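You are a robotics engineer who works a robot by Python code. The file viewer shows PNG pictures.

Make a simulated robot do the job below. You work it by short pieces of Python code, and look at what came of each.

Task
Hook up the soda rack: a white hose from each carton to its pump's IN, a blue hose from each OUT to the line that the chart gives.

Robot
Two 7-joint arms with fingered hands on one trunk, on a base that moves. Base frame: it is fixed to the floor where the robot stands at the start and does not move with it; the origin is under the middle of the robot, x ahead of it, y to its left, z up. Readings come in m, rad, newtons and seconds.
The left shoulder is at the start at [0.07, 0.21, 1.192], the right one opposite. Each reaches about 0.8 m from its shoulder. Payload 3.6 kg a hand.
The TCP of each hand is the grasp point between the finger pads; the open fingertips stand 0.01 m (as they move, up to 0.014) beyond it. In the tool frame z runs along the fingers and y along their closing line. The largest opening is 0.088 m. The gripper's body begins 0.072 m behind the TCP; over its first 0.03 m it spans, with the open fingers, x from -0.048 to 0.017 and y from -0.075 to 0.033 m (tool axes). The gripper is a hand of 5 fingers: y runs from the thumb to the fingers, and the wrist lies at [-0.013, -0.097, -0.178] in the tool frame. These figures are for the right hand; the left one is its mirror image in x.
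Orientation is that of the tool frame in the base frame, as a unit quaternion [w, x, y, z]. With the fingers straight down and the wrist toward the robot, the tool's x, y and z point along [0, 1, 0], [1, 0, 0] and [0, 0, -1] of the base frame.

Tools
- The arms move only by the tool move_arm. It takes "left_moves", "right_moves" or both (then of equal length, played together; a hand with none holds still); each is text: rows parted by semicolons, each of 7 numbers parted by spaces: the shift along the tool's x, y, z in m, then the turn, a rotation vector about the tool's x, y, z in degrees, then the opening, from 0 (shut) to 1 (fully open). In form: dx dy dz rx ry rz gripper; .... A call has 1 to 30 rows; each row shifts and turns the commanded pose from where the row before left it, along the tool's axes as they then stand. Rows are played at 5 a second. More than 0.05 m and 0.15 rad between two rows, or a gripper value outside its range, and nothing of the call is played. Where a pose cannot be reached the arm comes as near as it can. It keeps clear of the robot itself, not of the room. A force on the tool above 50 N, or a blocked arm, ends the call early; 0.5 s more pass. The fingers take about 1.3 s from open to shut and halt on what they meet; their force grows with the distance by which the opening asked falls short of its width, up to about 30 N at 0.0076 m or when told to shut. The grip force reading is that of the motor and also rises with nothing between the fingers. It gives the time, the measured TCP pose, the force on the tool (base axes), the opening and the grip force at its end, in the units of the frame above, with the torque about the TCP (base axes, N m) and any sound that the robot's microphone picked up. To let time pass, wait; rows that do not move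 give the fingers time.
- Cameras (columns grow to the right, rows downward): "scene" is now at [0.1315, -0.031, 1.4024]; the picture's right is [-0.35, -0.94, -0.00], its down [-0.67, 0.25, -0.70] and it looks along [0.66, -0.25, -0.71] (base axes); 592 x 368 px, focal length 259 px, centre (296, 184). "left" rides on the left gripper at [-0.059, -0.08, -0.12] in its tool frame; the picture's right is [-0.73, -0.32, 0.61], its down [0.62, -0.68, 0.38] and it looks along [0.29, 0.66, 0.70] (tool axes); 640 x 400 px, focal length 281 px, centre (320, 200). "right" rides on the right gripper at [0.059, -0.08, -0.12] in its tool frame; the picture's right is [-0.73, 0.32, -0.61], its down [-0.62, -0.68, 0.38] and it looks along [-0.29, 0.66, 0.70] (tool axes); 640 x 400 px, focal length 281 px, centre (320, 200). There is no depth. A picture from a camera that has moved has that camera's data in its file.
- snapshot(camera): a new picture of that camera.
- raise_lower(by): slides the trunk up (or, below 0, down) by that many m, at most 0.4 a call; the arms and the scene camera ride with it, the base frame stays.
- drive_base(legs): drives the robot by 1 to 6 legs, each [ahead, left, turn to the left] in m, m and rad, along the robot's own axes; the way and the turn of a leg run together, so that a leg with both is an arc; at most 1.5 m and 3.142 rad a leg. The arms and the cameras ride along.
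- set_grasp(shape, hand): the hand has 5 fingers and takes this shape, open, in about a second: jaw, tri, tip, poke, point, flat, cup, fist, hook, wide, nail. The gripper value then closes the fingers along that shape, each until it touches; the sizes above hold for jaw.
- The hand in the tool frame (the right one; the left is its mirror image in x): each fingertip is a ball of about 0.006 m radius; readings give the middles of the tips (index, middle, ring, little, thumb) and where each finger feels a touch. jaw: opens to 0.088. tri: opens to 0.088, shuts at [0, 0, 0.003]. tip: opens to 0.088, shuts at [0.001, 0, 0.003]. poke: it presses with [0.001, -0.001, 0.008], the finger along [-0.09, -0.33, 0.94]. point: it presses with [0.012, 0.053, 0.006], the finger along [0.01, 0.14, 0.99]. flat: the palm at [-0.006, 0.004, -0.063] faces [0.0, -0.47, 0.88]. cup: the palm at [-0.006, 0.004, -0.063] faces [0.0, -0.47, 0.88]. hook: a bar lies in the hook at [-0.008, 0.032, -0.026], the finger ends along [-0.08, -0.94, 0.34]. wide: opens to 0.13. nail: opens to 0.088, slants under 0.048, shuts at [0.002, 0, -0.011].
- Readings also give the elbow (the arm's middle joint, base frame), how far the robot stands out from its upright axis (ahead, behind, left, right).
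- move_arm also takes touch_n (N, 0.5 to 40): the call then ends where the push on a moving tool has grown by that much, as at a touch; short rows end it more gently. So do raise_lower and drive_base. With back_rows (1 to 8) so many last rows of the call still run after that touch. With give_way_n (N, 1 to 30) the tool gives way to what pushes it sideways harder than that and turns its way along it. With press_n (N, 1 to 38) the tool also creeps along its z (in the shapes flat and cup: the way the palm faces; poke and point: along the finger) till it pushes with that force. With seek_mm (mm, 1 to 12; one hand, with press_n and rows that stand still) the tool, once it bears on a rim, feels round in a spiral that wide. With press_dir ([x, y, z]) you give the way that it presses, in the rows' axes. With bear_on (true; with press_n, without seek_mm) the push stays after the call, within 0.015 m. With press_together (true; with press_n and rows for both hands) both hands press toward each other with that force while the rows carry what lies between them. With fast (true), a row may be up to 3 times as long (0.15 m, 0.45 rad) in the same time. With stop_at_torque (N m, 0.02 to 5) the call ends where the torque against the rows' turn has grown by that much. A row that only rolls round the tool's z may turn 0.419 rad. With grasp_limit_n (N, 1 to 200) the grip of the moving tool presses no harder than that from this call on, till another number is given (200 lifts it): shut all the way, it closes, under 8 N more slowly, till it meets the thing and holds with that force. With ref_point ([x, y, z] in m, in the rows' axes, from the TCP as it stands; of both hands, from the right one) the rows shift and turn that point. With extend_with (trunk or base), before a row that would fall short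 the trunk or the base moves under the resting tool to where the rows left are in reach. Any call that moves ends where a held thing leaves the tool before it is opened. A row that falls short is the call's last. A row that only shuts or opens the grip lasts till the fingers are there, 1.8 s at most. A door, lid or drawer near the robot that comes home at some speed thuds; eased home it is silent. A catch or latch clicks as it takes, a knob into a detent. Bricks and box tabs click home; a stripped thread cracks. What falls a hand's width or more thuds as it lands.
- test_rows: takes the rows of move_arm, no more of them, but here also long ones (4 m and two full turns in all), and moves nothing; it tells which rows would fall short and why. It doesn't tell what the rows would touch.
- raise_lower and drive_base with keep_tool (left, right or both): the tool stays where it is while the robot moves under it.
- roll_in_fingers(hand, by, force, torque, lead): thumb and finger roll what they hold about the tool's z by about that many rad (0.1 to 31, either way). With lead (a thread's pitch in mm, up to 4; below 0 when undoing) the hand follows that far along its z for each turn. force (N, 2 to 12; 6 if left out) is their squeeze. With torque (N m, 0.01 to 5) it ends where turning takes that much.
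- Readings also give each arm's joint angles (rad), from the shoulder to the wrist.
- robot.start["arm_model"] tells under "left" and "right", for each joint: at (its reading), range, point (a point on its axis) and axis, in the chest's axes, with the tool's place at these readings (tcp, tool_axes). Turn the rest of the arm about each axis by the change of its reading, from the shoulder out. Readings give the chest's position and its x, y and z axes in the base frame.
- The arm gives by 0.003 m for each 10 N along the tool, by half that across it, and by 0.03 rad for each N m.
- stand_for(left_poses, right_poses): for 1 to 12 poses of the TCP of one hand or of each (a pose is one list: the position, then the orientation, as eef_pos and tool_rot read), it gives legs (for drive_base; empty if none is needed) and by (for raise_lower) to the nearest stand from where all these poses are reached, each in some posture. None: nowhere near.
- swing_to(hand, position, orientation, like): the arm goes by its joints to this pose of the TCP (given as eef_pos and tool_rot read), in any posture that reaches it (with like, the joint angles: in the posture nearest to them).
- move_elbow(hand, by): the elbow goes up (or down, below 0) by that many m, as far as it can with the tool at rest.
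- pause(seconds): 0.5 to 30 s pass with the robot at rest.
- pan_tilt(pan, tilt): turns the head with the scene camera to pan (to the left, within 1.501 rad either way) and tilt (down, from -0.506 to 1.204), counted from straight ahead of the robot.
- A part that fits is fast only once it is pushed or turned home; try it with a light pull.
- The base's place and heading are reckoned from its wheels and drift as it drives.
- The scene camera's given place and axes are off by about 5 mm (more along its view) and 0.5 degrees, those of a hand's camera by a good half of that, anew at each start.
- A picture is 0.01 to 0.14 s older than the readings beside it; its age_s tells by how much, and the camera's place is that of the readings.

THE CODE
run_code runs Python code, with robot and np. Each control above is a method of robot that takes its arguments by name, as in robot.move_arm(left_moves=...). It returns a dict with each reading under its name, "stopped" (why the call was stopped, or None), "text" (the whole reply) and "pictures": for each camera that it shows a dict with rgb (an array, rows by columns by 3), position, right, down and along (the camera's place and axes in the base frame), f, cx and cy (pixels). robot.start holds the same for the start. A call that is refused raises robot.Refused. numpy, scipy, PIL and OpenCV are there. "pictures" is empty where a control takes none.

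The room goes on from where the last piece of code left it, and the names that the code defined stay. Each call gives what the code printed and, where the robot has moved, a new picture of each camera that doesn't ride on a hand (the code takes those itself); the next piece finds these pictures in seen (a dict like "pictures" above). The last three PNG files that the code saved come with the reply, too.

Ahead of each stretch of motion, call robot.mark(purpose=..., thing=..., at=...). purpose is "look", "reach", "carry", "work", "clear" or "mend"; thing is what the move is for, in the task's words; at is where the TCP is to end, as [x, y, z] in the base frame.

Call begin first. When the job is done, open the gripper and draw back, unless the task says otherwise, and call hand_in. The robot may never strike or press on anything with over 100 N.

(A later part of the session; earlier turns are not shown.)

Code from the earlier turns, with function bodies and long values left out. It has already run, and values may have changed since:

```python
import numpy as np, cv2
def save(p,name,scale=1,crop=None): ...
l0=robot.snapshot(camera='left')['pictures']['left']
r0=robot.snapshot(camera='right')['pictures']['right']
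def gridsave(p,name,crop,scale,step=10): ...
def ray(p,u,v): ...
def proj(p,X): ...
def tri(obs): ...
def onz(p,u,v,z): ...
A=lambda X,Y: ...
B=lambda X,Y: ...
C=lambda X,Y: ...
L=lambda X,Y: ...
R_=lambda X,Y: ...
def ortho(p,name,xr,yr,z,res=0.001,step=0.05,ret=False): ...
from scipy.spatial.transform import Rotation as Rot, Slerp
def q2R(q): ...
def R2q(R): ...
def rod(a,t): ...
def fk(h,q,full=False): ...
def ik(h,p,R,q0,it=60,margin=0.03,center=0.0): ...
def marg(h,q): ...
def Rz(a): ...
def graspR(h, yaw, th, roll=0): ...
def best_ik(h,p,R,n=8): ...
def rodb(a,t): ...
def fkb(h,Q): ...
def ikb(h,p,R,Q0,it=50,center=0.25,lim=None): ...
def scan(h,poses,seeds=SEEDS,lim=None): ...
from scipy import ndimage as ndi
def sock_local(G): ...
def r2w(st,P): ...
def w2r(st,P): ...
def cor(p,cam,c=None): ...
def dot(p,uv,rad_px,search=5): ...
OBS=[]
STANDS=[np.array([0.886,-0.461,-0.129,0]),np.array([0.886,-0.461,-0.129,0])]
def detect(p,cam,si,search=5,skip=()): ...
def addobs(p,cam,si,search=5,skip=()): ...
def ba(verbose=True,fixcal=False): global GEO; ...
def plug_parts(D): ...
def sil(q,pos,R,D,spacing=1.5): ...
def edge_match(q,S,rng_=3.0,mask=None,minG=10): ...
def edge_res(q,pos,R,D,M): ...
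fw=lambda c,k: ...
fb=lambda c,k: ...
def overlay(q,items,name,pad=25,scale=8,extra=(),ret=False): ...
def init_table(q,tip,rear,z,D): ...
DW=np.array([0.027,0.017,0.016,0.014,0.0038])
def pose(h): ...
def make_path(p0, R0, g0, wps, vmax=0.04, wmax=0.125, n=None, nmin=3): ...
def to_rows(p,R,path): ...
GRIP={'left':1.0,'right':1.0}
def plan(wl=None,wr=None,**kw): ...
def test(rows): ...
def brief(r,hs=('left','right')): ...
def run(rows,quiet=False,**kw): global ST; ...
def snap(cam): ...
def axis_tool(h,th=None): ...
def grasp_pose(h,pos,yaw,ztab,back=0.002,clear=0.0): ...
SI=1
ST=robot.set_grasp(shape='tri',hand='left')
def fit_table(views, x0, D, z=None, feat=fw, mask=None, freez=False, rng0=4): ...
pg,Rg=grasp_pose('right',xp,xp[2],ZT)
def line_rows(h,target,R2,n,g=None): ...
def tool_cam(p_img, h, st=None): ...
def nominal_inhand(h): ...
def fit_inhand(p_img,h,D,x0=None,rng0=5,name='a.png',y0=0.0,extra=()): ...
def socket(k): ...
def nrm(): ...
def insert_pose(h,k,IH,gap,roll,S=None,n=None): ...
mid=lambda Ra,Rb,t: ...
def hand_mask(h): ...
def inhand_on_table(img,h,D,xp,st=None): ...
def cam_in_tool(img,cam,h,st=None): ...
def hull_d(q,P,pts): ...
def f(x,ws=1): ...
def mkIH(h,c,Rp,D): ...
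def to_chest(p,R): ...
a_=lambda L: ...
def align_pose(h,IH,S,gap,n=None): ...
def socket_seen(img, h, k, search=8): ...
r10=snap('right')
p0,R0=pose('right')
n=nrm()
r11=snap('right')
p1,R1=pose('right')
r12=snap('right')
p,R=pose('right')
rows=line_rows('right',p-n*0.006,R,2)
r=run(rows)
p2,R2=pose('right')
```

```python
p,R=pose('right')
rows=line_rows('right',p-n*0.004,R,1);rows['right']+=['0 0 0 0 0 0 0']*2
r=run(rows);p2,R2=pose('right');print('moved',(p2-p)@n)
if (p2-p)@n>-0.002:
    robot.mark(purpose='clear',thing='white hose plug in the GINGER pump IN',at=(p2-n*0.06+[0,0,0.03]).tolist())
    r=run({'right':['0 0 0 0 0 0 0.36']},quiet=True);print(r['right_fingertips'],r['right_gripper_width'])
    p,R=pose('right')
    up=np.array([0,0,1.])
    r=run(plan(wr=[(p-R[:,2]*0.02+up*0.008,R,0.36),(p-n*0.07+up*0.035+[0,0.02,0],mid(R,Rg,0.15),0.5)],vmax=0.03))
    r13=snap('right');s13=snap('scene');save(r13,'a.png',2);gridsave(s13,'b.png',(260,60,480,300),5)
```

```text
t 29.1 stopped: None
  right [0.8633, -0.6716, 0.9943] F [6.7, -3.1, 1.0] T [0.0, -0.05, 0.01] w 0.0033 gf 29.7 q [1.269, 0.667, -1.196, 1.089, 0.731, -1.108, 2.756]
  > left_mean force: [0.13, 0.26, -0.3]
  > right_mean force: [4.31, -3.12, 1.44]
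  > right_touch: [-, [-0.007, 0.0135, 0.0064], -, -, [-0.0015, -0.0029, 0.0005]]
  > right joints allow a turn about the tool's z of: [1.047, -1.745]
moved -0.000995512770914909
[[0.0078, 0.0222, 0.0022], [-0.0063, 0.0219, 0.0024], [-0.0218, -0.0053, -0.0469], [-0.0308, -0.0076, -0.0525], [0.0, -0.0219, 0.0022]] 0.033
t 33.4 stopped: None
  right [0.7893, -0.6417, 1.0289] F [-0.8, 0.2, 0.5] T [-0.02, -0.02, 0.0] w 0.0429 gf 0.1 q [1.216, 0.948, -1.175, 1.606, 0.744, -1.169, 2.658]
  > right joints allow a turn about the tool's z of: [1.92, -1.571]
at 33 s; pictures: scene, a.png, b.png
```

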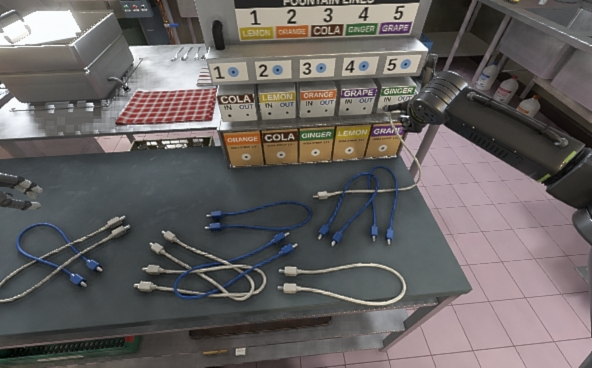

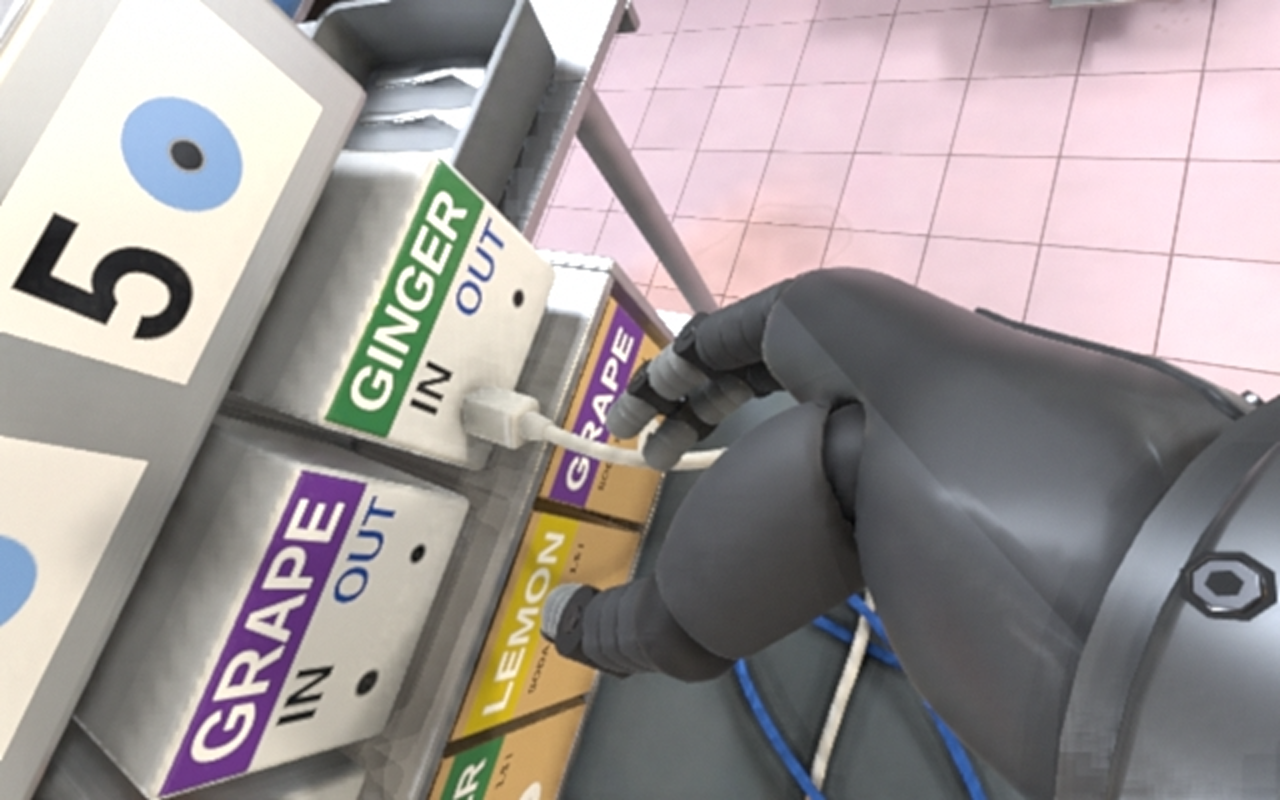

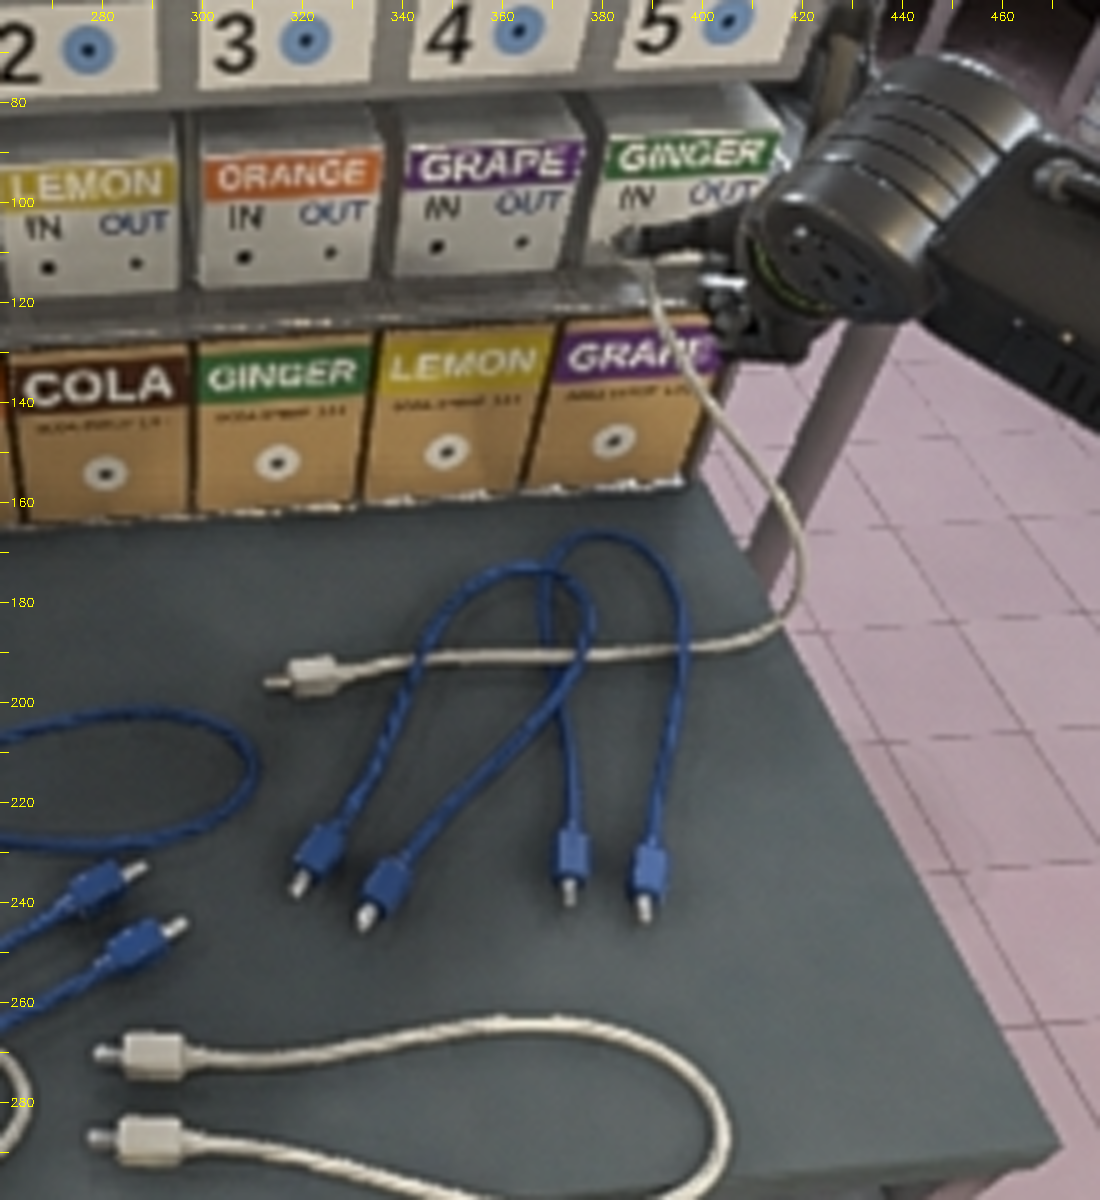

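```python
def camR(p):
    R=np.stack([p['right'],p['down'],p['along']],1);U,_,Vt=np.linalg.svd(R);return U@Vt
CAMT={}
for h,img in (('right',r0),('left',l0)):
    p_,R_0=np.array(robot.start[h+'_eef_pos']),q2R(robot.start[h+'_tool_rot'])
    CAMT[h]=(R_0.T@(img['position']-p_),R_0.T@camR(img));print(h,CAMT[h][0],CAMT[h][1].T.ravel())
def tool_cam(img,h,st=None):
    q=dict(img);q.pop('f32',None);q['position']=CAMT[h][0];q['right'],q['down'],q['along']=CAMT[h][1].T
    return cor(q,h)
def pose_from(img,h):
    R=camR(img)@CAMT[h][1].T;return img['position']-R@CAMT[h][0],R
def look(h):
    img=snap(h);p,R=pose_from(img,h);ST[h+'_eef_pos']=p;ST[h+'_tool_rot']=R2q(R);return img
print(pose_from(r13,'right')[0],pose('right')[0],pose_from(r10,'right')[0])
print(list(addobs(r13,'right',1,6)),list(addobs(s13,'scene',1,3)));ba()
ZT=0.7915
def scene_plug(img,tip,rear,D,show=None):
    q=cor(img,'scene');x0=init_table(q,tip,rear,ZT+0.008,D)
    x,rms,nn=fit_table([q],x0,D,feat=fw if D is DW else fb,rng0=2)
    print('scene plug',x0.round(4),'->',x.round(4),round(np.degrees(x[2]),1),rms,nn,'rack frame',w2r(STANDS[SI],x[[0,1,3]]).round(3))
    if show:overlay(q,[(x[[0,1,3]],Rz(x[2]),D)],show,20,12)
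    return x
xp=scene_plug(s13,(260+264/5,60+683/5),(260+360/5,60+672/5),DW)
TH=35.
def grasp_pose(h,x,back=0.002,lift=0.0):
    R=graspR(h,np.degrees(x[2]),TH);a=Rz(x[2])@[1,0,0]
    tip=np.r_[x[:2]-back*a[:2],ZT+0.0085+lift]
    return tip-R@[0,0,0.003],R
def pregrasp(h,x,d=0.05):
    pg,Rg=grasp_pose(h,x);return pg-Rg[:,2]*d,Rg
pg,Rg=grasp_pose('right',xp);pp,_=pregrasp('right',xp)
robot.mark(purpose='reach',thing='other end of the white GINGER hose',at=pg.tolist())
ST=robot.set_grasp(shape='tip',hand='right');GRIP['right']=1.0;print(ST['right_fingertips'])
p,R=pose('right')
rows=plan(wr=[(np.array([0.745,-0.51,0.97]),mid(R,Rg,0.65),0.4),(pp,Rg,0.33)]);t_=test(rows)
if t_.get('every row is in reach') is not None or 'every row' in t_['text']:
    r=run(rows);print(r['right_fingertips'])
    r14=look('right');s14=snap('scene');save(r14,'a.png',2);gridsave(s14,'b.png',(280,130,440,230),8)
```

```text
right [ 0.06   -0.0791 -0.1191] [-0.725   0.325  -0.6073 -0.6256 -0.6795  0.3832 -0.2881  0.6578  0.6959]
left [-0.058  -0.0794 -0.1184] [-0.7275 -0.3231  0.6053  0.6229 -0.6809  0.3852  0.2877  0.6572  0.6966]
[ 0.7888 -0.64    1.0293] [ 0.7893 -0.6417  1.0289] [ 0.8448 -0.6705  0.9963]
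['i4', 'o4', 'i5', 'o5', 'l5'] ['c1', 'i1', 'o1', 'l1', 'c2', 'i2', 'o2', 'l2', 'c3', 'i3', 'o3', 'l3', 'c4', 'i4', 'o4', 'l4', 'c5', 'l5']
GEO [ 0.112   0.8384  0.0134  0.9843  0.0251 -0.025   0.0284  1.1004 -0.0049] [0.0003 0.0011 0.0004 0.001  0.0001 0.0001 0.0005 0.001  0.0002]
scene [ 0.0015  0.001   0.0001  0.0031 -0.0034  0.0034] [0.0014 0.0015 0.0016 0.0018 0.0014 0.0013]
left [-0.001   0.0018 -0.0015 -0.0016 -0.0012 -0.0003] [0.0011 0.0009 0.001  0.0021 0.0017 0.0015]
right [ 0.0018  0.0004  0.0055 -0.0002 -0.0014  0.0056] [0.0006 0.0005 0.001  0.0011 0.0012 0.0012]
stands [[ 0.9009 -0.47   -0.133  -0.0001]
 [ 0.8981 -0.4739 -0.1379  0.0001]] [0.0013 0.0008 0.0019 0.0003 0.0008 0.0006 0.0015 0.0003]
rms [0.05, 0.06, 0.03, 0.04, 0.05, 0.05, 0.03, 0.04, 0.02, 0.05, 0.04, 2.3, 0.05]
scene plug [ 0.7506 -0.4533  1.4843] -> [ 0.7509 -0.4564  1.5163  0.7995] 86.9 0.29 20 rack frame [-0.148 -0.003  0.799]
[[0.0015, 0.0483, 0.0015], [-0.0071, -0.0041, -0.0383], [-0.021, -0.0067, -0.0475], [-0.0302, -0.007, -0.0527], [0.0002, -0.0499, 0.0011]]
15 rows: every row is in reach
right fingertips at the last pose, as now bent (base frame): [[0.799, -0.489, 0.842], [0.746, -0.516, 0.872], [0.742, -0.531, 0.87], [0.74, -0.542, 0.869], [0.7, -0.484, 0.843]]
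t 38.6 stopped: None
  right [0.7481, -0.486, 0.8439] F [-0.3, 0.9, -0.3] T [0.01, 0.01, 0.01] w 0.0292 gf 0.1 q [1.183, 0.796, -1.644, 1.337, 1.688, -0.332, 0.478]
  > right joints allow a turn about the tool's z of: [0.0, 0.0]
[[-0.0002, 0.0205, 0.0033], [-0.0075, -0.0033, -0.0401], [-0.0211, -0.0056, -0.0457], [-0.0315, -0.0069, -0.0517], [0.0001, -0.0215, 0.0037]]
at 39 s; pictures: scene, a.png, b.png
```

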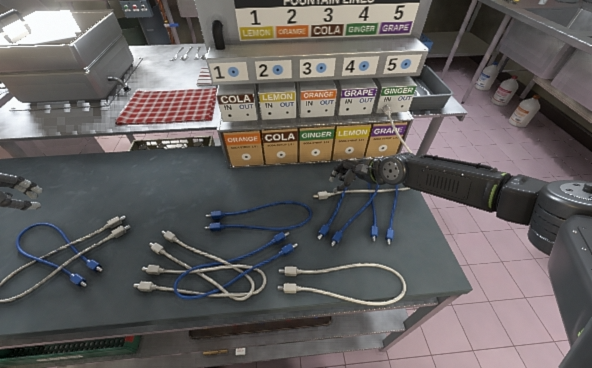

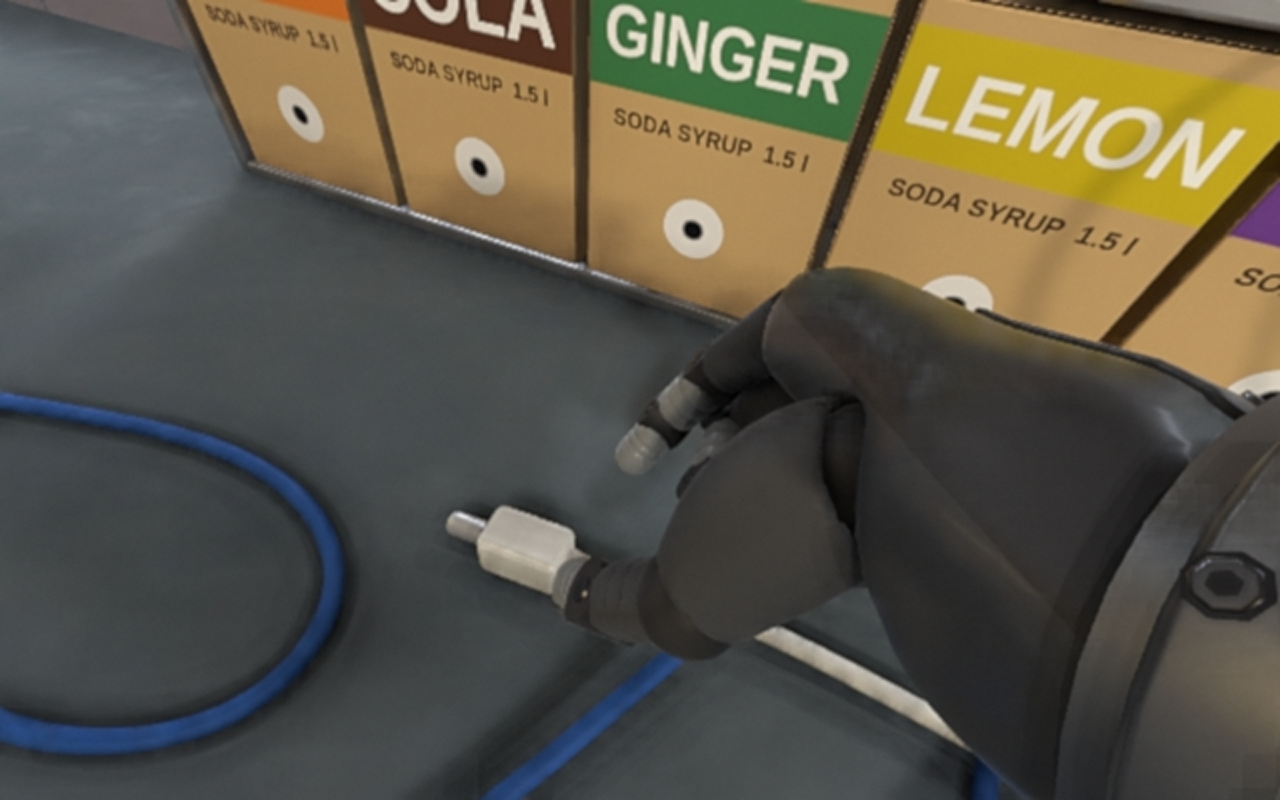

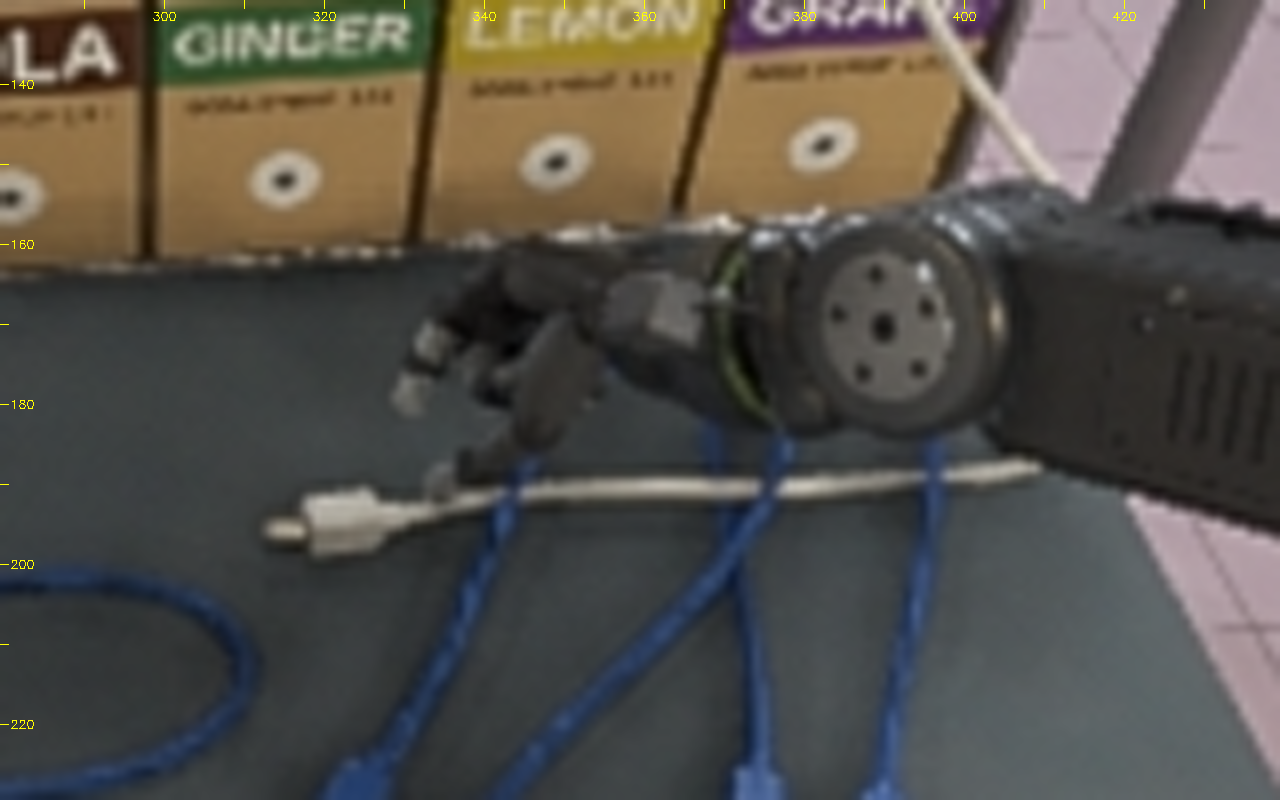

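```python
USED={'i5'}
for ob in OBS:
    if ob['p'] is r13: ob['o'].pop('i5',None)
print(list(addobs(r14,'right',1,5,skip=USED|{'c4','c5'})));ba();print(np.std([ob['dv'] for ob in OBS],axis=0))
Rr=Rot.from_matrix([CAMT['right'][1],np.diag([-1,1,1])@CAMT['left'][1]@np.diag([-1,1,1])]).mean().as_matrix()
CAMT={'right':(np.array([0.059,-0.0797,-0.1195]),Rr),'left':(np.array([-0.059,-0.0797,-0.1195]),np.diag([-1,1,1])@Rr@np.diag([-1,1,1]))}
def open_mask(h):
    def mask(u):
        U=u[0] if h=='right' else 640-u[0]
        return (U>274 and u[1]>272+max(0,284-U)*1.2 and u[1]<335) or U>328 or (U>304 and u[1]<240)
    return mask
def hand_plug(img,h,x0,D,show='a.png',rng0=6):
    q=cor(img,h);q['mask']=open_mask(h)
    x,rms,nn=fit_table([q],x0,D,feat=fw if D is DW else fb,rng0=rng0)
    print('hand plug',x.round(4),'yaw',round(np.degrees(x[2]),1),'shift mm',np.round((x[:2]-x0[:2])*1e3,1),rms,nn)
    if show:overlay(q,[(x[[0,1,3]],Rz(x[2]),D)],show,30,7)
    return x,rms,nn
xp,_,_=hand_plug(r14,'right',xp,DW)
```

```text
['c1', 'c2', 'c3']
GEO [ 0.1122  0.8373  0.0133  0.9836  0.0252 -0.025   0.0284  1.0999 -0.0049] [0.0002 0.001  0.0004 0.0009 0.0001 0.0001 0.0005 0.0009 0.0002]
scene [ 0.0007  0.0013 -0.0002  0.0031 -0.0031  0.0036] [0.0013 0.0015 0.0015 0.0018 0.0014 0.0013]
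left [-0.0012  0.0023 -0.0009 -0.0012 -0.0016 -0.0004] [0.001  0.0009 0.0009 0.002  0.0017 0.0015]
right [ 0.0014  0.0004  0.0059  0.     -0.0018  0.0058] [0.0006 0.0005 0.0009 0.0011 0.0012 0.0012]
stands [[ 0.9023 -0.4703 -0.1331 -0.0001]
 [ 0.899  -0.4737 -0.138   0.0001]] [0.0012 0.0008 0.0019 0.0003 0.0007 0.0006 0.0015 0.0003]
rms [0.05, 0.06, 0.03, 0.04, 0.05, 0.04, 0.03, 0.04, 0.06, 0.03, 0.06, 0.02, 0.05, 0.06]
[0.0002 0.0002 0.0003 0.0004 0.0005 0.0003]
hand plug [ 0.7499 -0.4554  1.5082  0.7995] yaw 86.4 shift mm [-0.9  1. ] 0.25 96
at 39 s; pictures: a.png
```

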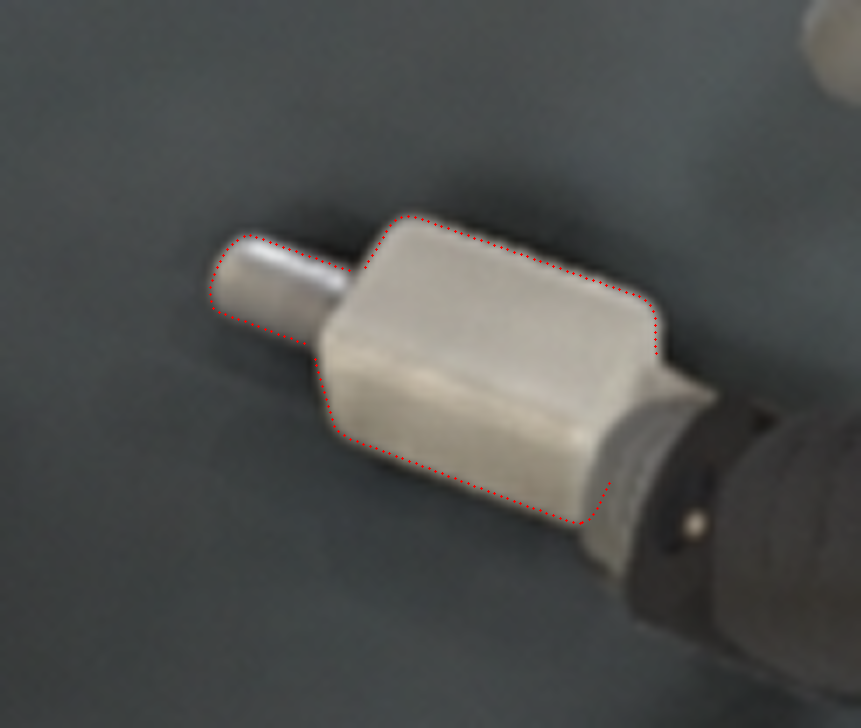

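```python
pg,Rg=grasp_pose('right',xp);up=np.array([0,0,1.])
r=run(plan(wr=[(pg+up*0.02-Rz(xp[2])@[0.006,0,0],Rg,0.31),(pg+up*0.004,Rg,0.30)],vmax=0.02),quiet=True)
r=run(line_rows('right',pg-up*0.005,Rg,5),touch_n=2.5);print(pg,pose('right')[0]-pg,r['right_fingertips'])
r15=look('right');gridsave(r15,'a.png',(220,170,420,340),6)
```

```text
t 41.7 stopped: stopped in row 5 (right hand): the force on the tool changed by as much as was asked; the commanded pose now lies on the row's line, as far along as the tool got
  right [0.7508, -0.4596, 0.8009] F [0.6, 0.5, 0.8] T [-0.01, 0.0, -0.03] w 0.0283 gf 0.0 q [1.121, 0.693, -1.672, 1.248, 1.602, -0.248, 0.546]
  > right_touch: [-, -, -, -, [-0.0049, -0.0213, 0.0094]]
  > right joints allow a turn about the tool's z of: [0.0, 0.0]
  > stopped in row 5 (right hand): the force on the tool changed by as much as was asked; the commanded pose now lies on the row's line, as far along as the tool got
[ 0.7497 -0.4591  0.8025] [ 0.0011 -0.0005 -0.0016] [[0.0001, 0.0203, 0.0031], [-0.0075, -0.0033, -0.0401], [-0.0211, -0.0056, -0.0457], [-0.0315, -0.0069, -0.0517], [0.0015, -0.0194, 0.0032]]
at 42 s; pictures: scene, a.png
```

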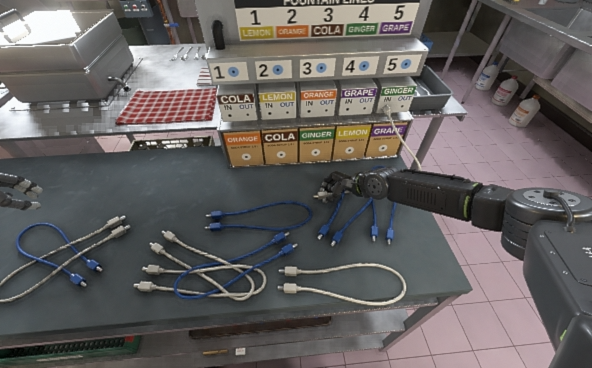

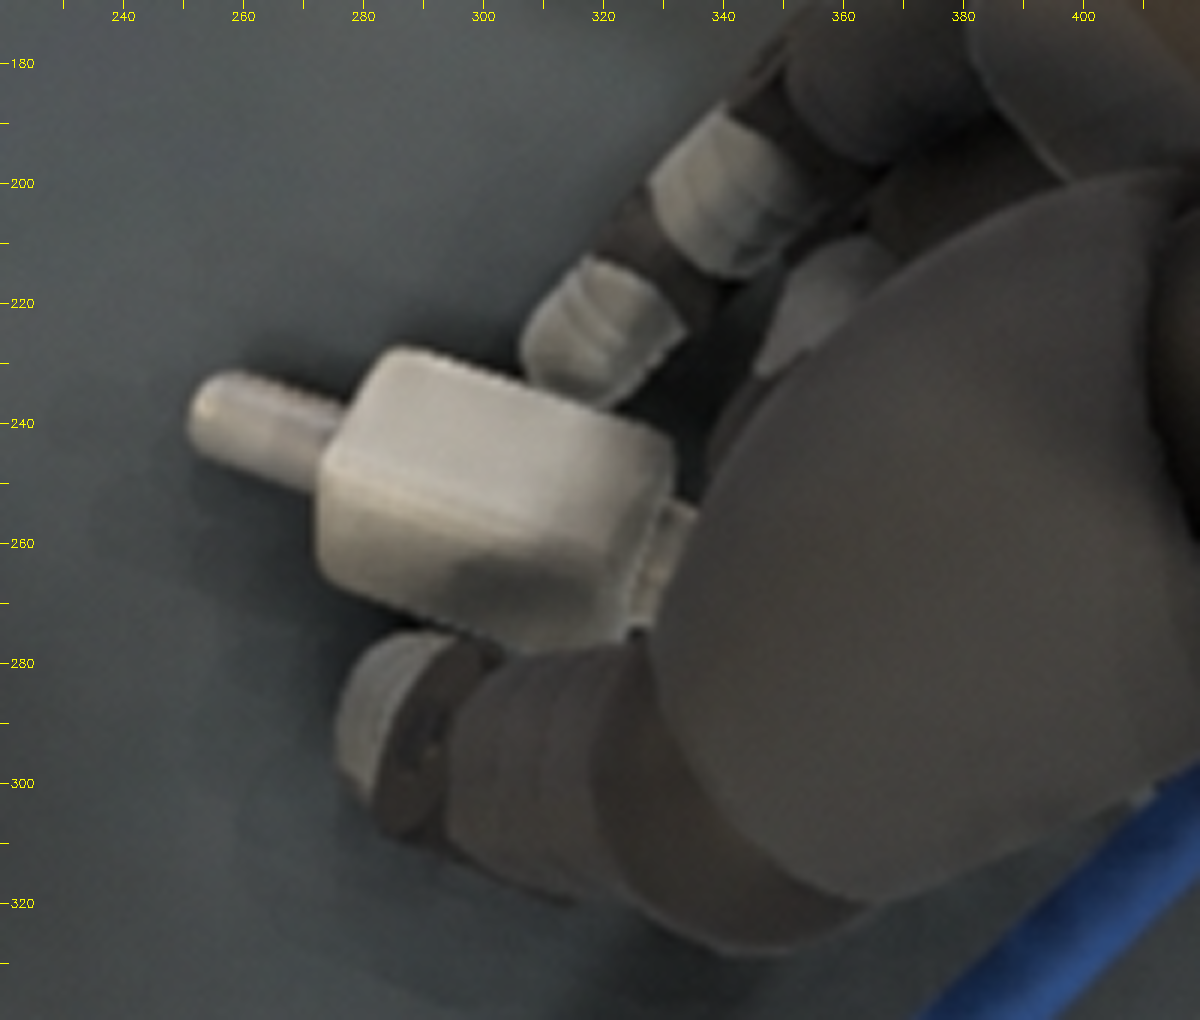

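```python
r=run({'right':['0 0 0 0 0 0 0']});print(r['right_fingertips'])
r16=look('right')
def nominal_inhand(h):
    Rg=graspR(h,0,TH);return Rg.T@np.array([0.0037,0,-0.002]),Rg.T
def hand_mask(h):
    def mask(u):
        U=u[0] if h=='right' else 640-u[0]
        return U>326 or (U>283 and u[1]>255) or (298<U<324 and u[1]<245)
    return mask
IH=inhand_on_table(r16,'right',DW,xp)
overlay(tool_cam(r16,'right'),[(IH['c'],IH['R'],DW)],'a.png',30,8)
```

```text
t 43.4 stopped: None
  right [0.7507, -0.4597, 0.8006] F [0.4, 0.3, -0.9] T [-0.02, 0.0, 0.0] w 0.012 gf 26.4 q [1.119, 0.693, -1.672, 1.248, 1.6, -0.246, 0.548]
  > left_mean force: [0.01, -0.12, -0.11]
  > right_mean force: [-0.09, 0.07, 0.37]
  > right_touch: [[0.0007, 0.0088, 0.0032], -, -, -, [-0.0001, -0.0074, 0.0016]]
  > right joints allow a turn about the tool's z of: [0.0, 0.0]
[[0.001, 0.0115, 0.0029], [-0.0071, -0.0026, -0.0458], [-0.0206, -0.006, -0.0514], [-0.0292, -0.0069, -0.0564], [-0.0002, -0.012, 0.0022]]
on table: offset mm [0.8 0.2 0.4] rot [ 0.2 -0.4  2.3] 0.28 71 tip [ 0.0254 -0.0013  0.0195]
at 43 s; pictures: scene, a.png
```

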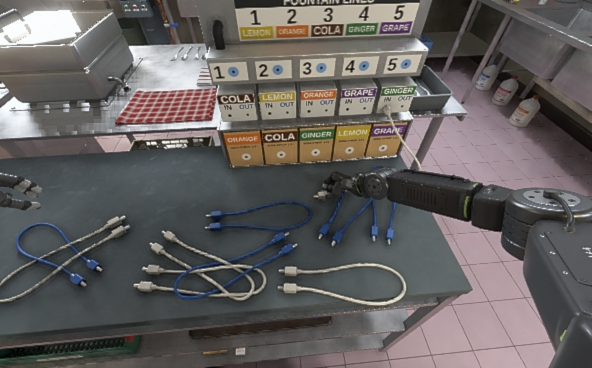

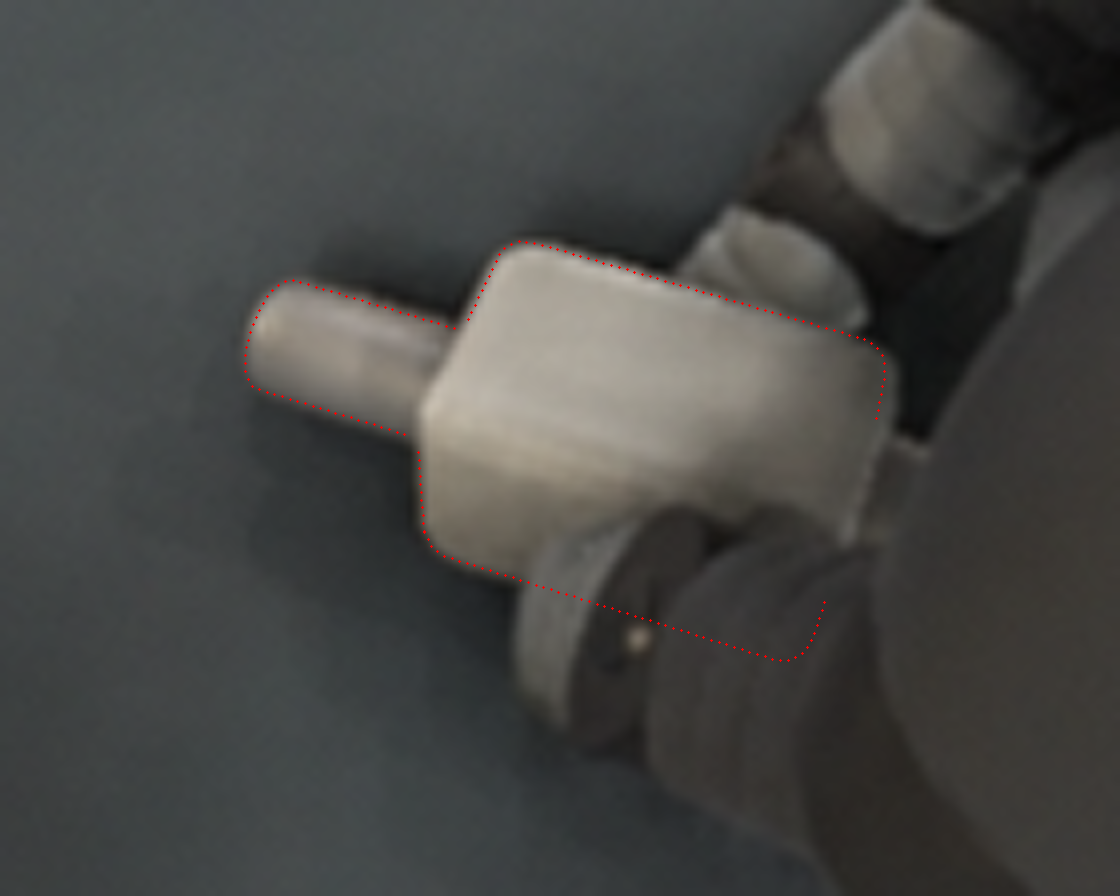

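```python
p,R=pose('right');n=nrm()
pi,Ri=insert_pose('right','c3',IH,0.012,30)
W=[(p+up*0.04,R,0),(pi-n*0.04+up*0.012,mid(R,Ri,0.85),0),(pi,Ri,0)]
rows=plan(wr=W,vmax=0.03);t_=test(rows)
if 'every row' in t_['text']:
    robot.mark(purpose='carry',thing='white hose to the GINGER carton',at=(pi+n*0.026).tolist())
    r=run(rows);print(r['right_fingertips'])
    r17=look('right');s17=snap('scene');p,R=pose('right')
    overlay(tool_cam(r17,'right'),[(IH['c'],IH['R'],DW)],'a.png',30,8,extra=[R.T@(socket('c3')-p),IH['tip']+IH['a']*0.012]);gridsave(s17,'b.png',(260,60,480,300),5);save(r17,'c.png',2)
```

```text
17 rows: every row is in reach
right fingertips at the last pose, as now bent (base frame): [[0.856, -0.478, 0.83], [0.822, -0.479, 0.869], [0.809, -0.472, 0.868], [0.799, -0.469, 0.867], [0.859, -0.459, 0.842]]
t 47.5 stopped: None
  right [0.8533, -0.4704, 0.8365] F [-0.8, -0.2, 0.1] T [0.0, -0.01, 0.08] w 0.0119 gf 29.7 q [1.091, 0.183, -1.148, 0.771, 0.581, -1.185, 2.583]
  > right_touch: [[0.001, 0.0094, 0.0019], -, -, -, [0.0002, -0.0074, 0.0019]]
  > right joints allow a turn about the tool's z of: [0.349, -1.92]
[[0.0009, 0.012, 0.0029], [-0.0071, -0.0018, -0.0498], [-0.0215, -0.0039, -0.0546], [-0.0307, -0.0039, -0.059], [0.0004, -0.011, 0.0007]]
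at 48 s; pictures: scene, a.png, b.png, c.png
```

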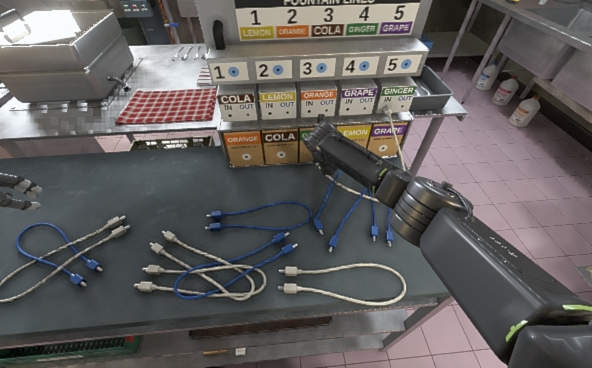

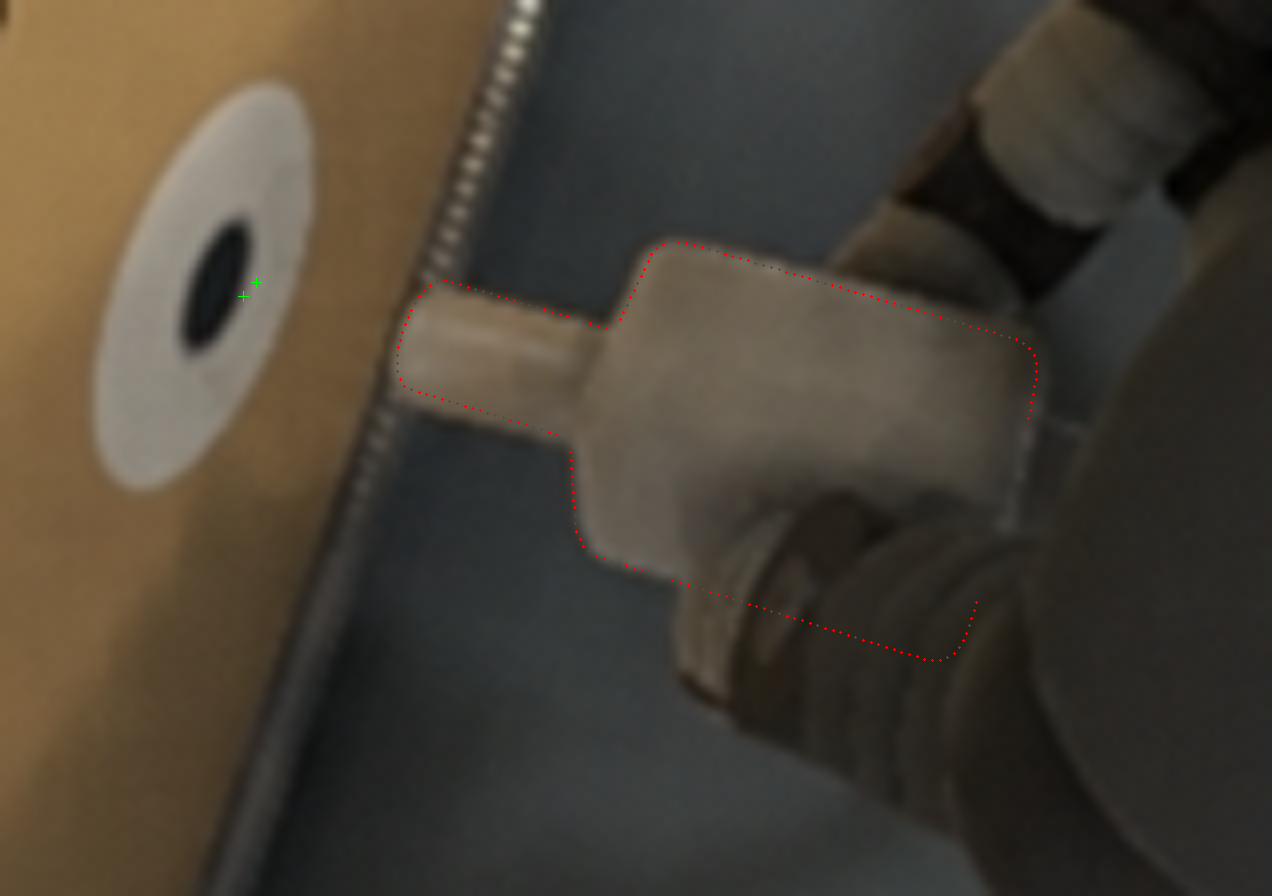

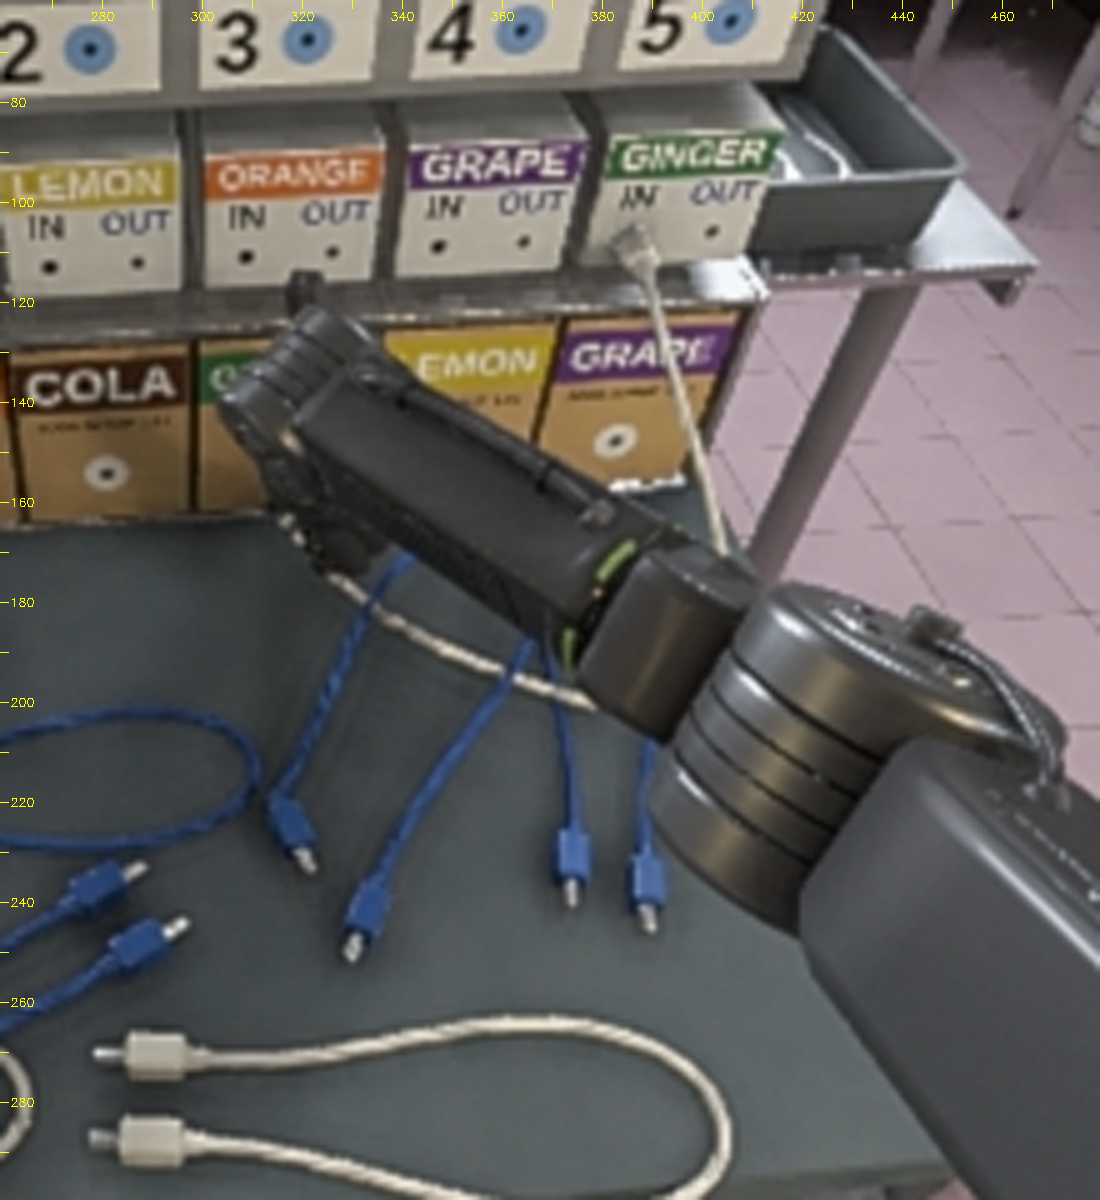

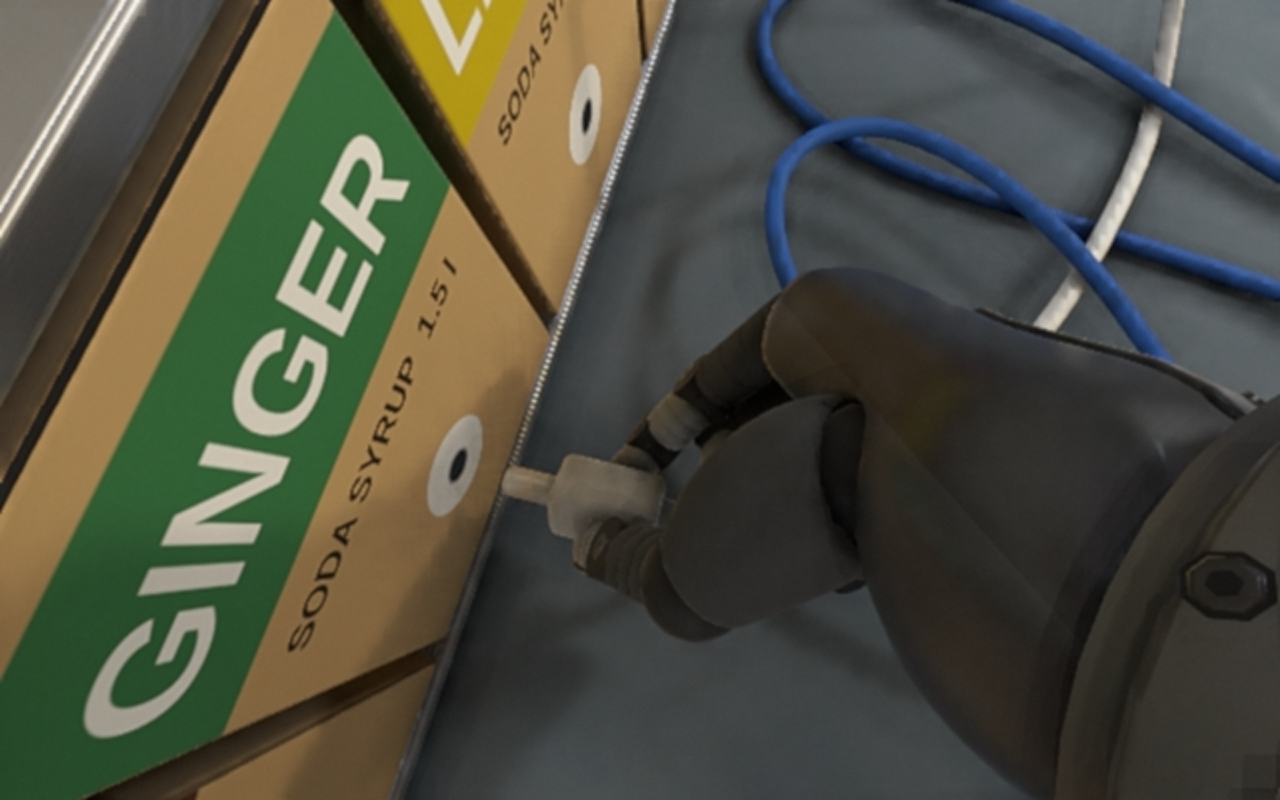

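```python
def dot(p,uv,rad_px,search=5):
    H,W=p['rgb'].shape[:2];u,v=uv
    if not(3<u<W-3 and 3<v<H-3): return None
    m=int(search+4*rad_px+6);x0,y0=max(0,int(u)-m),max(0,int(v)-m)
    g=p['rgb'][y0:int(v)+m,x0:int(u)+m].astype(float).max(2)
    Y,X=np.mgrid[0:g.shape[0],0:g.shape[1]]+0.5;X=X+x0;Y=Y+y0
    gs=ndi.gaussian_filter(g,max(0.7,rad_px*0.4));gb=ndi.gaussian_filter(g,max(1.6,rad_px*1.2))
    sc=np.where((X-u)**2+(Y-v)**2<search**2,gb-gs,-1e3);k=np.unravel_index(sc.argmax(),sc.shape)
    if sc[k]<10: return None
    d=np.hypot(X-X[k],Y-Y[k]);bg=np.percentile(g[d<rad_px*1.3+2],80);lo=g[d<1.6].min()
    if bg<80 or lo>0.72*bg: return None
    lab,_=ndi.label(g<(bg+lo)/2);j=np.unravel_index(np.where(d<1.6,g,999).argmin(),g.shape);reg=lab==lab[j]
    if d[reg].max()>rad_px*1.7+1.5: return None
    reg2=ndi.binary_dilation(reg,iterations=1);w=np.clip((bg*0.85+lo*0.15-g)/(0.7*(bg-lo)),0,1)*reg2
    return np.array([(w*X).sum(),(w*Y).sum()])/w.sum()
print(addobs(r17,'right',1,9,skip=USED));ba()
print([np.round(ob['dv']*1e3,1) for ob in OBS if ob['cam']=='right'])
p,R=pose('right');S=socket_seen(r17,'right','c3');print('tip rel socket (rack axes) mm',Rz(STANDS[SI][2]).T@(p+R@IH['tip']-S)*1e3)
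```

```text
{'c3': array([229.0801, 232.8917]), 'c4': array([293.4684,  58.1928])}
GEO [ 0.112   0.8376  0.013   0.9837  0.0251 -0.025   0.028   1.0998 -0.0049] [0.0002 0.001  0.0003 0.0009 0.0001 0.0001 0.0005 0.0009 0.0002]
scene [ 0.0009  0.0019  0.0014  0.0046 -0.0027  0.0046] [0.0013 0.0014 0.0013 0.0018 0.0014 0.0012]
left [-0.0005  0.0019 -0.0003  0.0006 -0.0019  0.0002] [0.001  0.0009 0.0009 0.002  0.0017 0.0015]
right [ 0.0019  0.0002  0.0064 -0.0005 -0.0016  0.0068] [0.0005 0.0005 0.0009 0.0011 0.0011 0.0012]
stands [[ 0.902  -0.4709 -0.1341 -0.    ]
 [ 0.8992 -0.4744 -0.1395  0.    ]] [0.0011 0.0008 0.0019 0.0003 0.0006 0.0004 0.0015 0.0003]
rms [0.06, 0.06, 0.03, 0.04, 0.05, 0.04, 0.02, 0.04, 0.04, 0.03, 0.05, 0.02, 0.05, 0.06, 0.03]
[array([-0.1,  0.2, -0.1, -0.6,  0.1, -0.1]), array([-0. , -0.1,  0.3, -0.1, -0.2,  0.1]), array([ 0.4, -0.1,  0.3, -0.2,  1.1,  0.1]), array([-0.2,  0.4, -0.7, -0.4, -0.4, -0.2]), array([-0.6, -0.3,  0.6,  0.3, -0.3,  0.4]), array([ 0.1,  0. , -0.2,  0.1,  0.2, -0.2]), array([-0.1, -0.3, -0.6,  1.3, -1.2,  0.3]), array([ 0.7,  0.2,  0.5, -0.3,  0.6, -0.1])]
socket shift mm [ 0.9 -0.   0.4]
tip rel socket (rack axes) mm [-13.0303  -0.6242  -2.2742]
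at 48 s; pictures: none, as the robot has not moved
```

```python
def tiprel(h,IH,S):
    p,R=pose(h);return Rz(STANDS[SI][2]).T@(p+R@IH['tip']-S)*1e3
def enter(h,IH,S,depth=0.004):
    n=nrm();p,R=pose(h);pi,Ri=align_pose(h,IH,S,0.004)
    k=max(2,int(np.ceil(np.linalg.norm(pi-p)/0.005)));sl=Slerp([0,1],Rot.from_matrix(np.array([R,Ri])))
    path=[]
    for i in range(k):
        t=(i+1)/k;d=pi-p;dn=(d@n)*n;tl=min(1,t*1.6);path.append((p+dn*t+(d-dn)*tl,sl(tl).as_matrix(),0))
    m=int(np.ceil((0.004+depth)/0.0022))
    path+=[(pi+n*(0.004+depth)*(i+1)/m,Ri,0) for i in range(m)]
    r=run({h:to_rows(p,R,path)},quiet=True,touch_n=4)
    d=tiprel(h,IH,S);print('enter:',(r['stopped'] or 'ran through')[:30],'tip rel',d.round(1),'F',r[h+'_contact_force'],[l for l in r['text'].split('\n') if 'heard' in l])
    return r,d
def home(h,IH,S,over=0.0045):
    n=nrm();p,R=pose(h);d=tiprel(h,IH,S)[0]*1e-3;go=0.014-d+over
    r=run(line_rows(h,p+n*go,R,max(3,int(np.ceil(go/0.0028)))),quiet=True,touch_n=17)
    heard=[l for l in r['text'].split('\n') if 'heard' in l]
    d=tiprel(h,IH,S);print('home:',(r['stopped'] or 'ran through')[:30],'tip rel',d.round(1),'F',r[h+'_contact_force'],heard)
    return r,d,heard
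robot.mark(purpose='work',thing='white hose plug into the GINGER carton',at=(p+n*0.027).tolist())
r,d=enter('right',IH,S)
r18=look('right');gridsave(r18,'a.png',(220,195,360,295),9,5)
if d[0]>2.0:
    r,d,heard=home('right',IH,S);r19=look('right');gridsave(r19,'b.png',(220,195,360,295),9,5)
```

```text
enter: ran through tip rel [ 3.3 -0.  -0.6] F [-4.6, 0.0, -0.2] []
home: ran through tip rel [11.  -0.7  0. ] F [-11.4, -0.1, -2.1] []
at 51 s; pictures: scene, a.png, b.png
```

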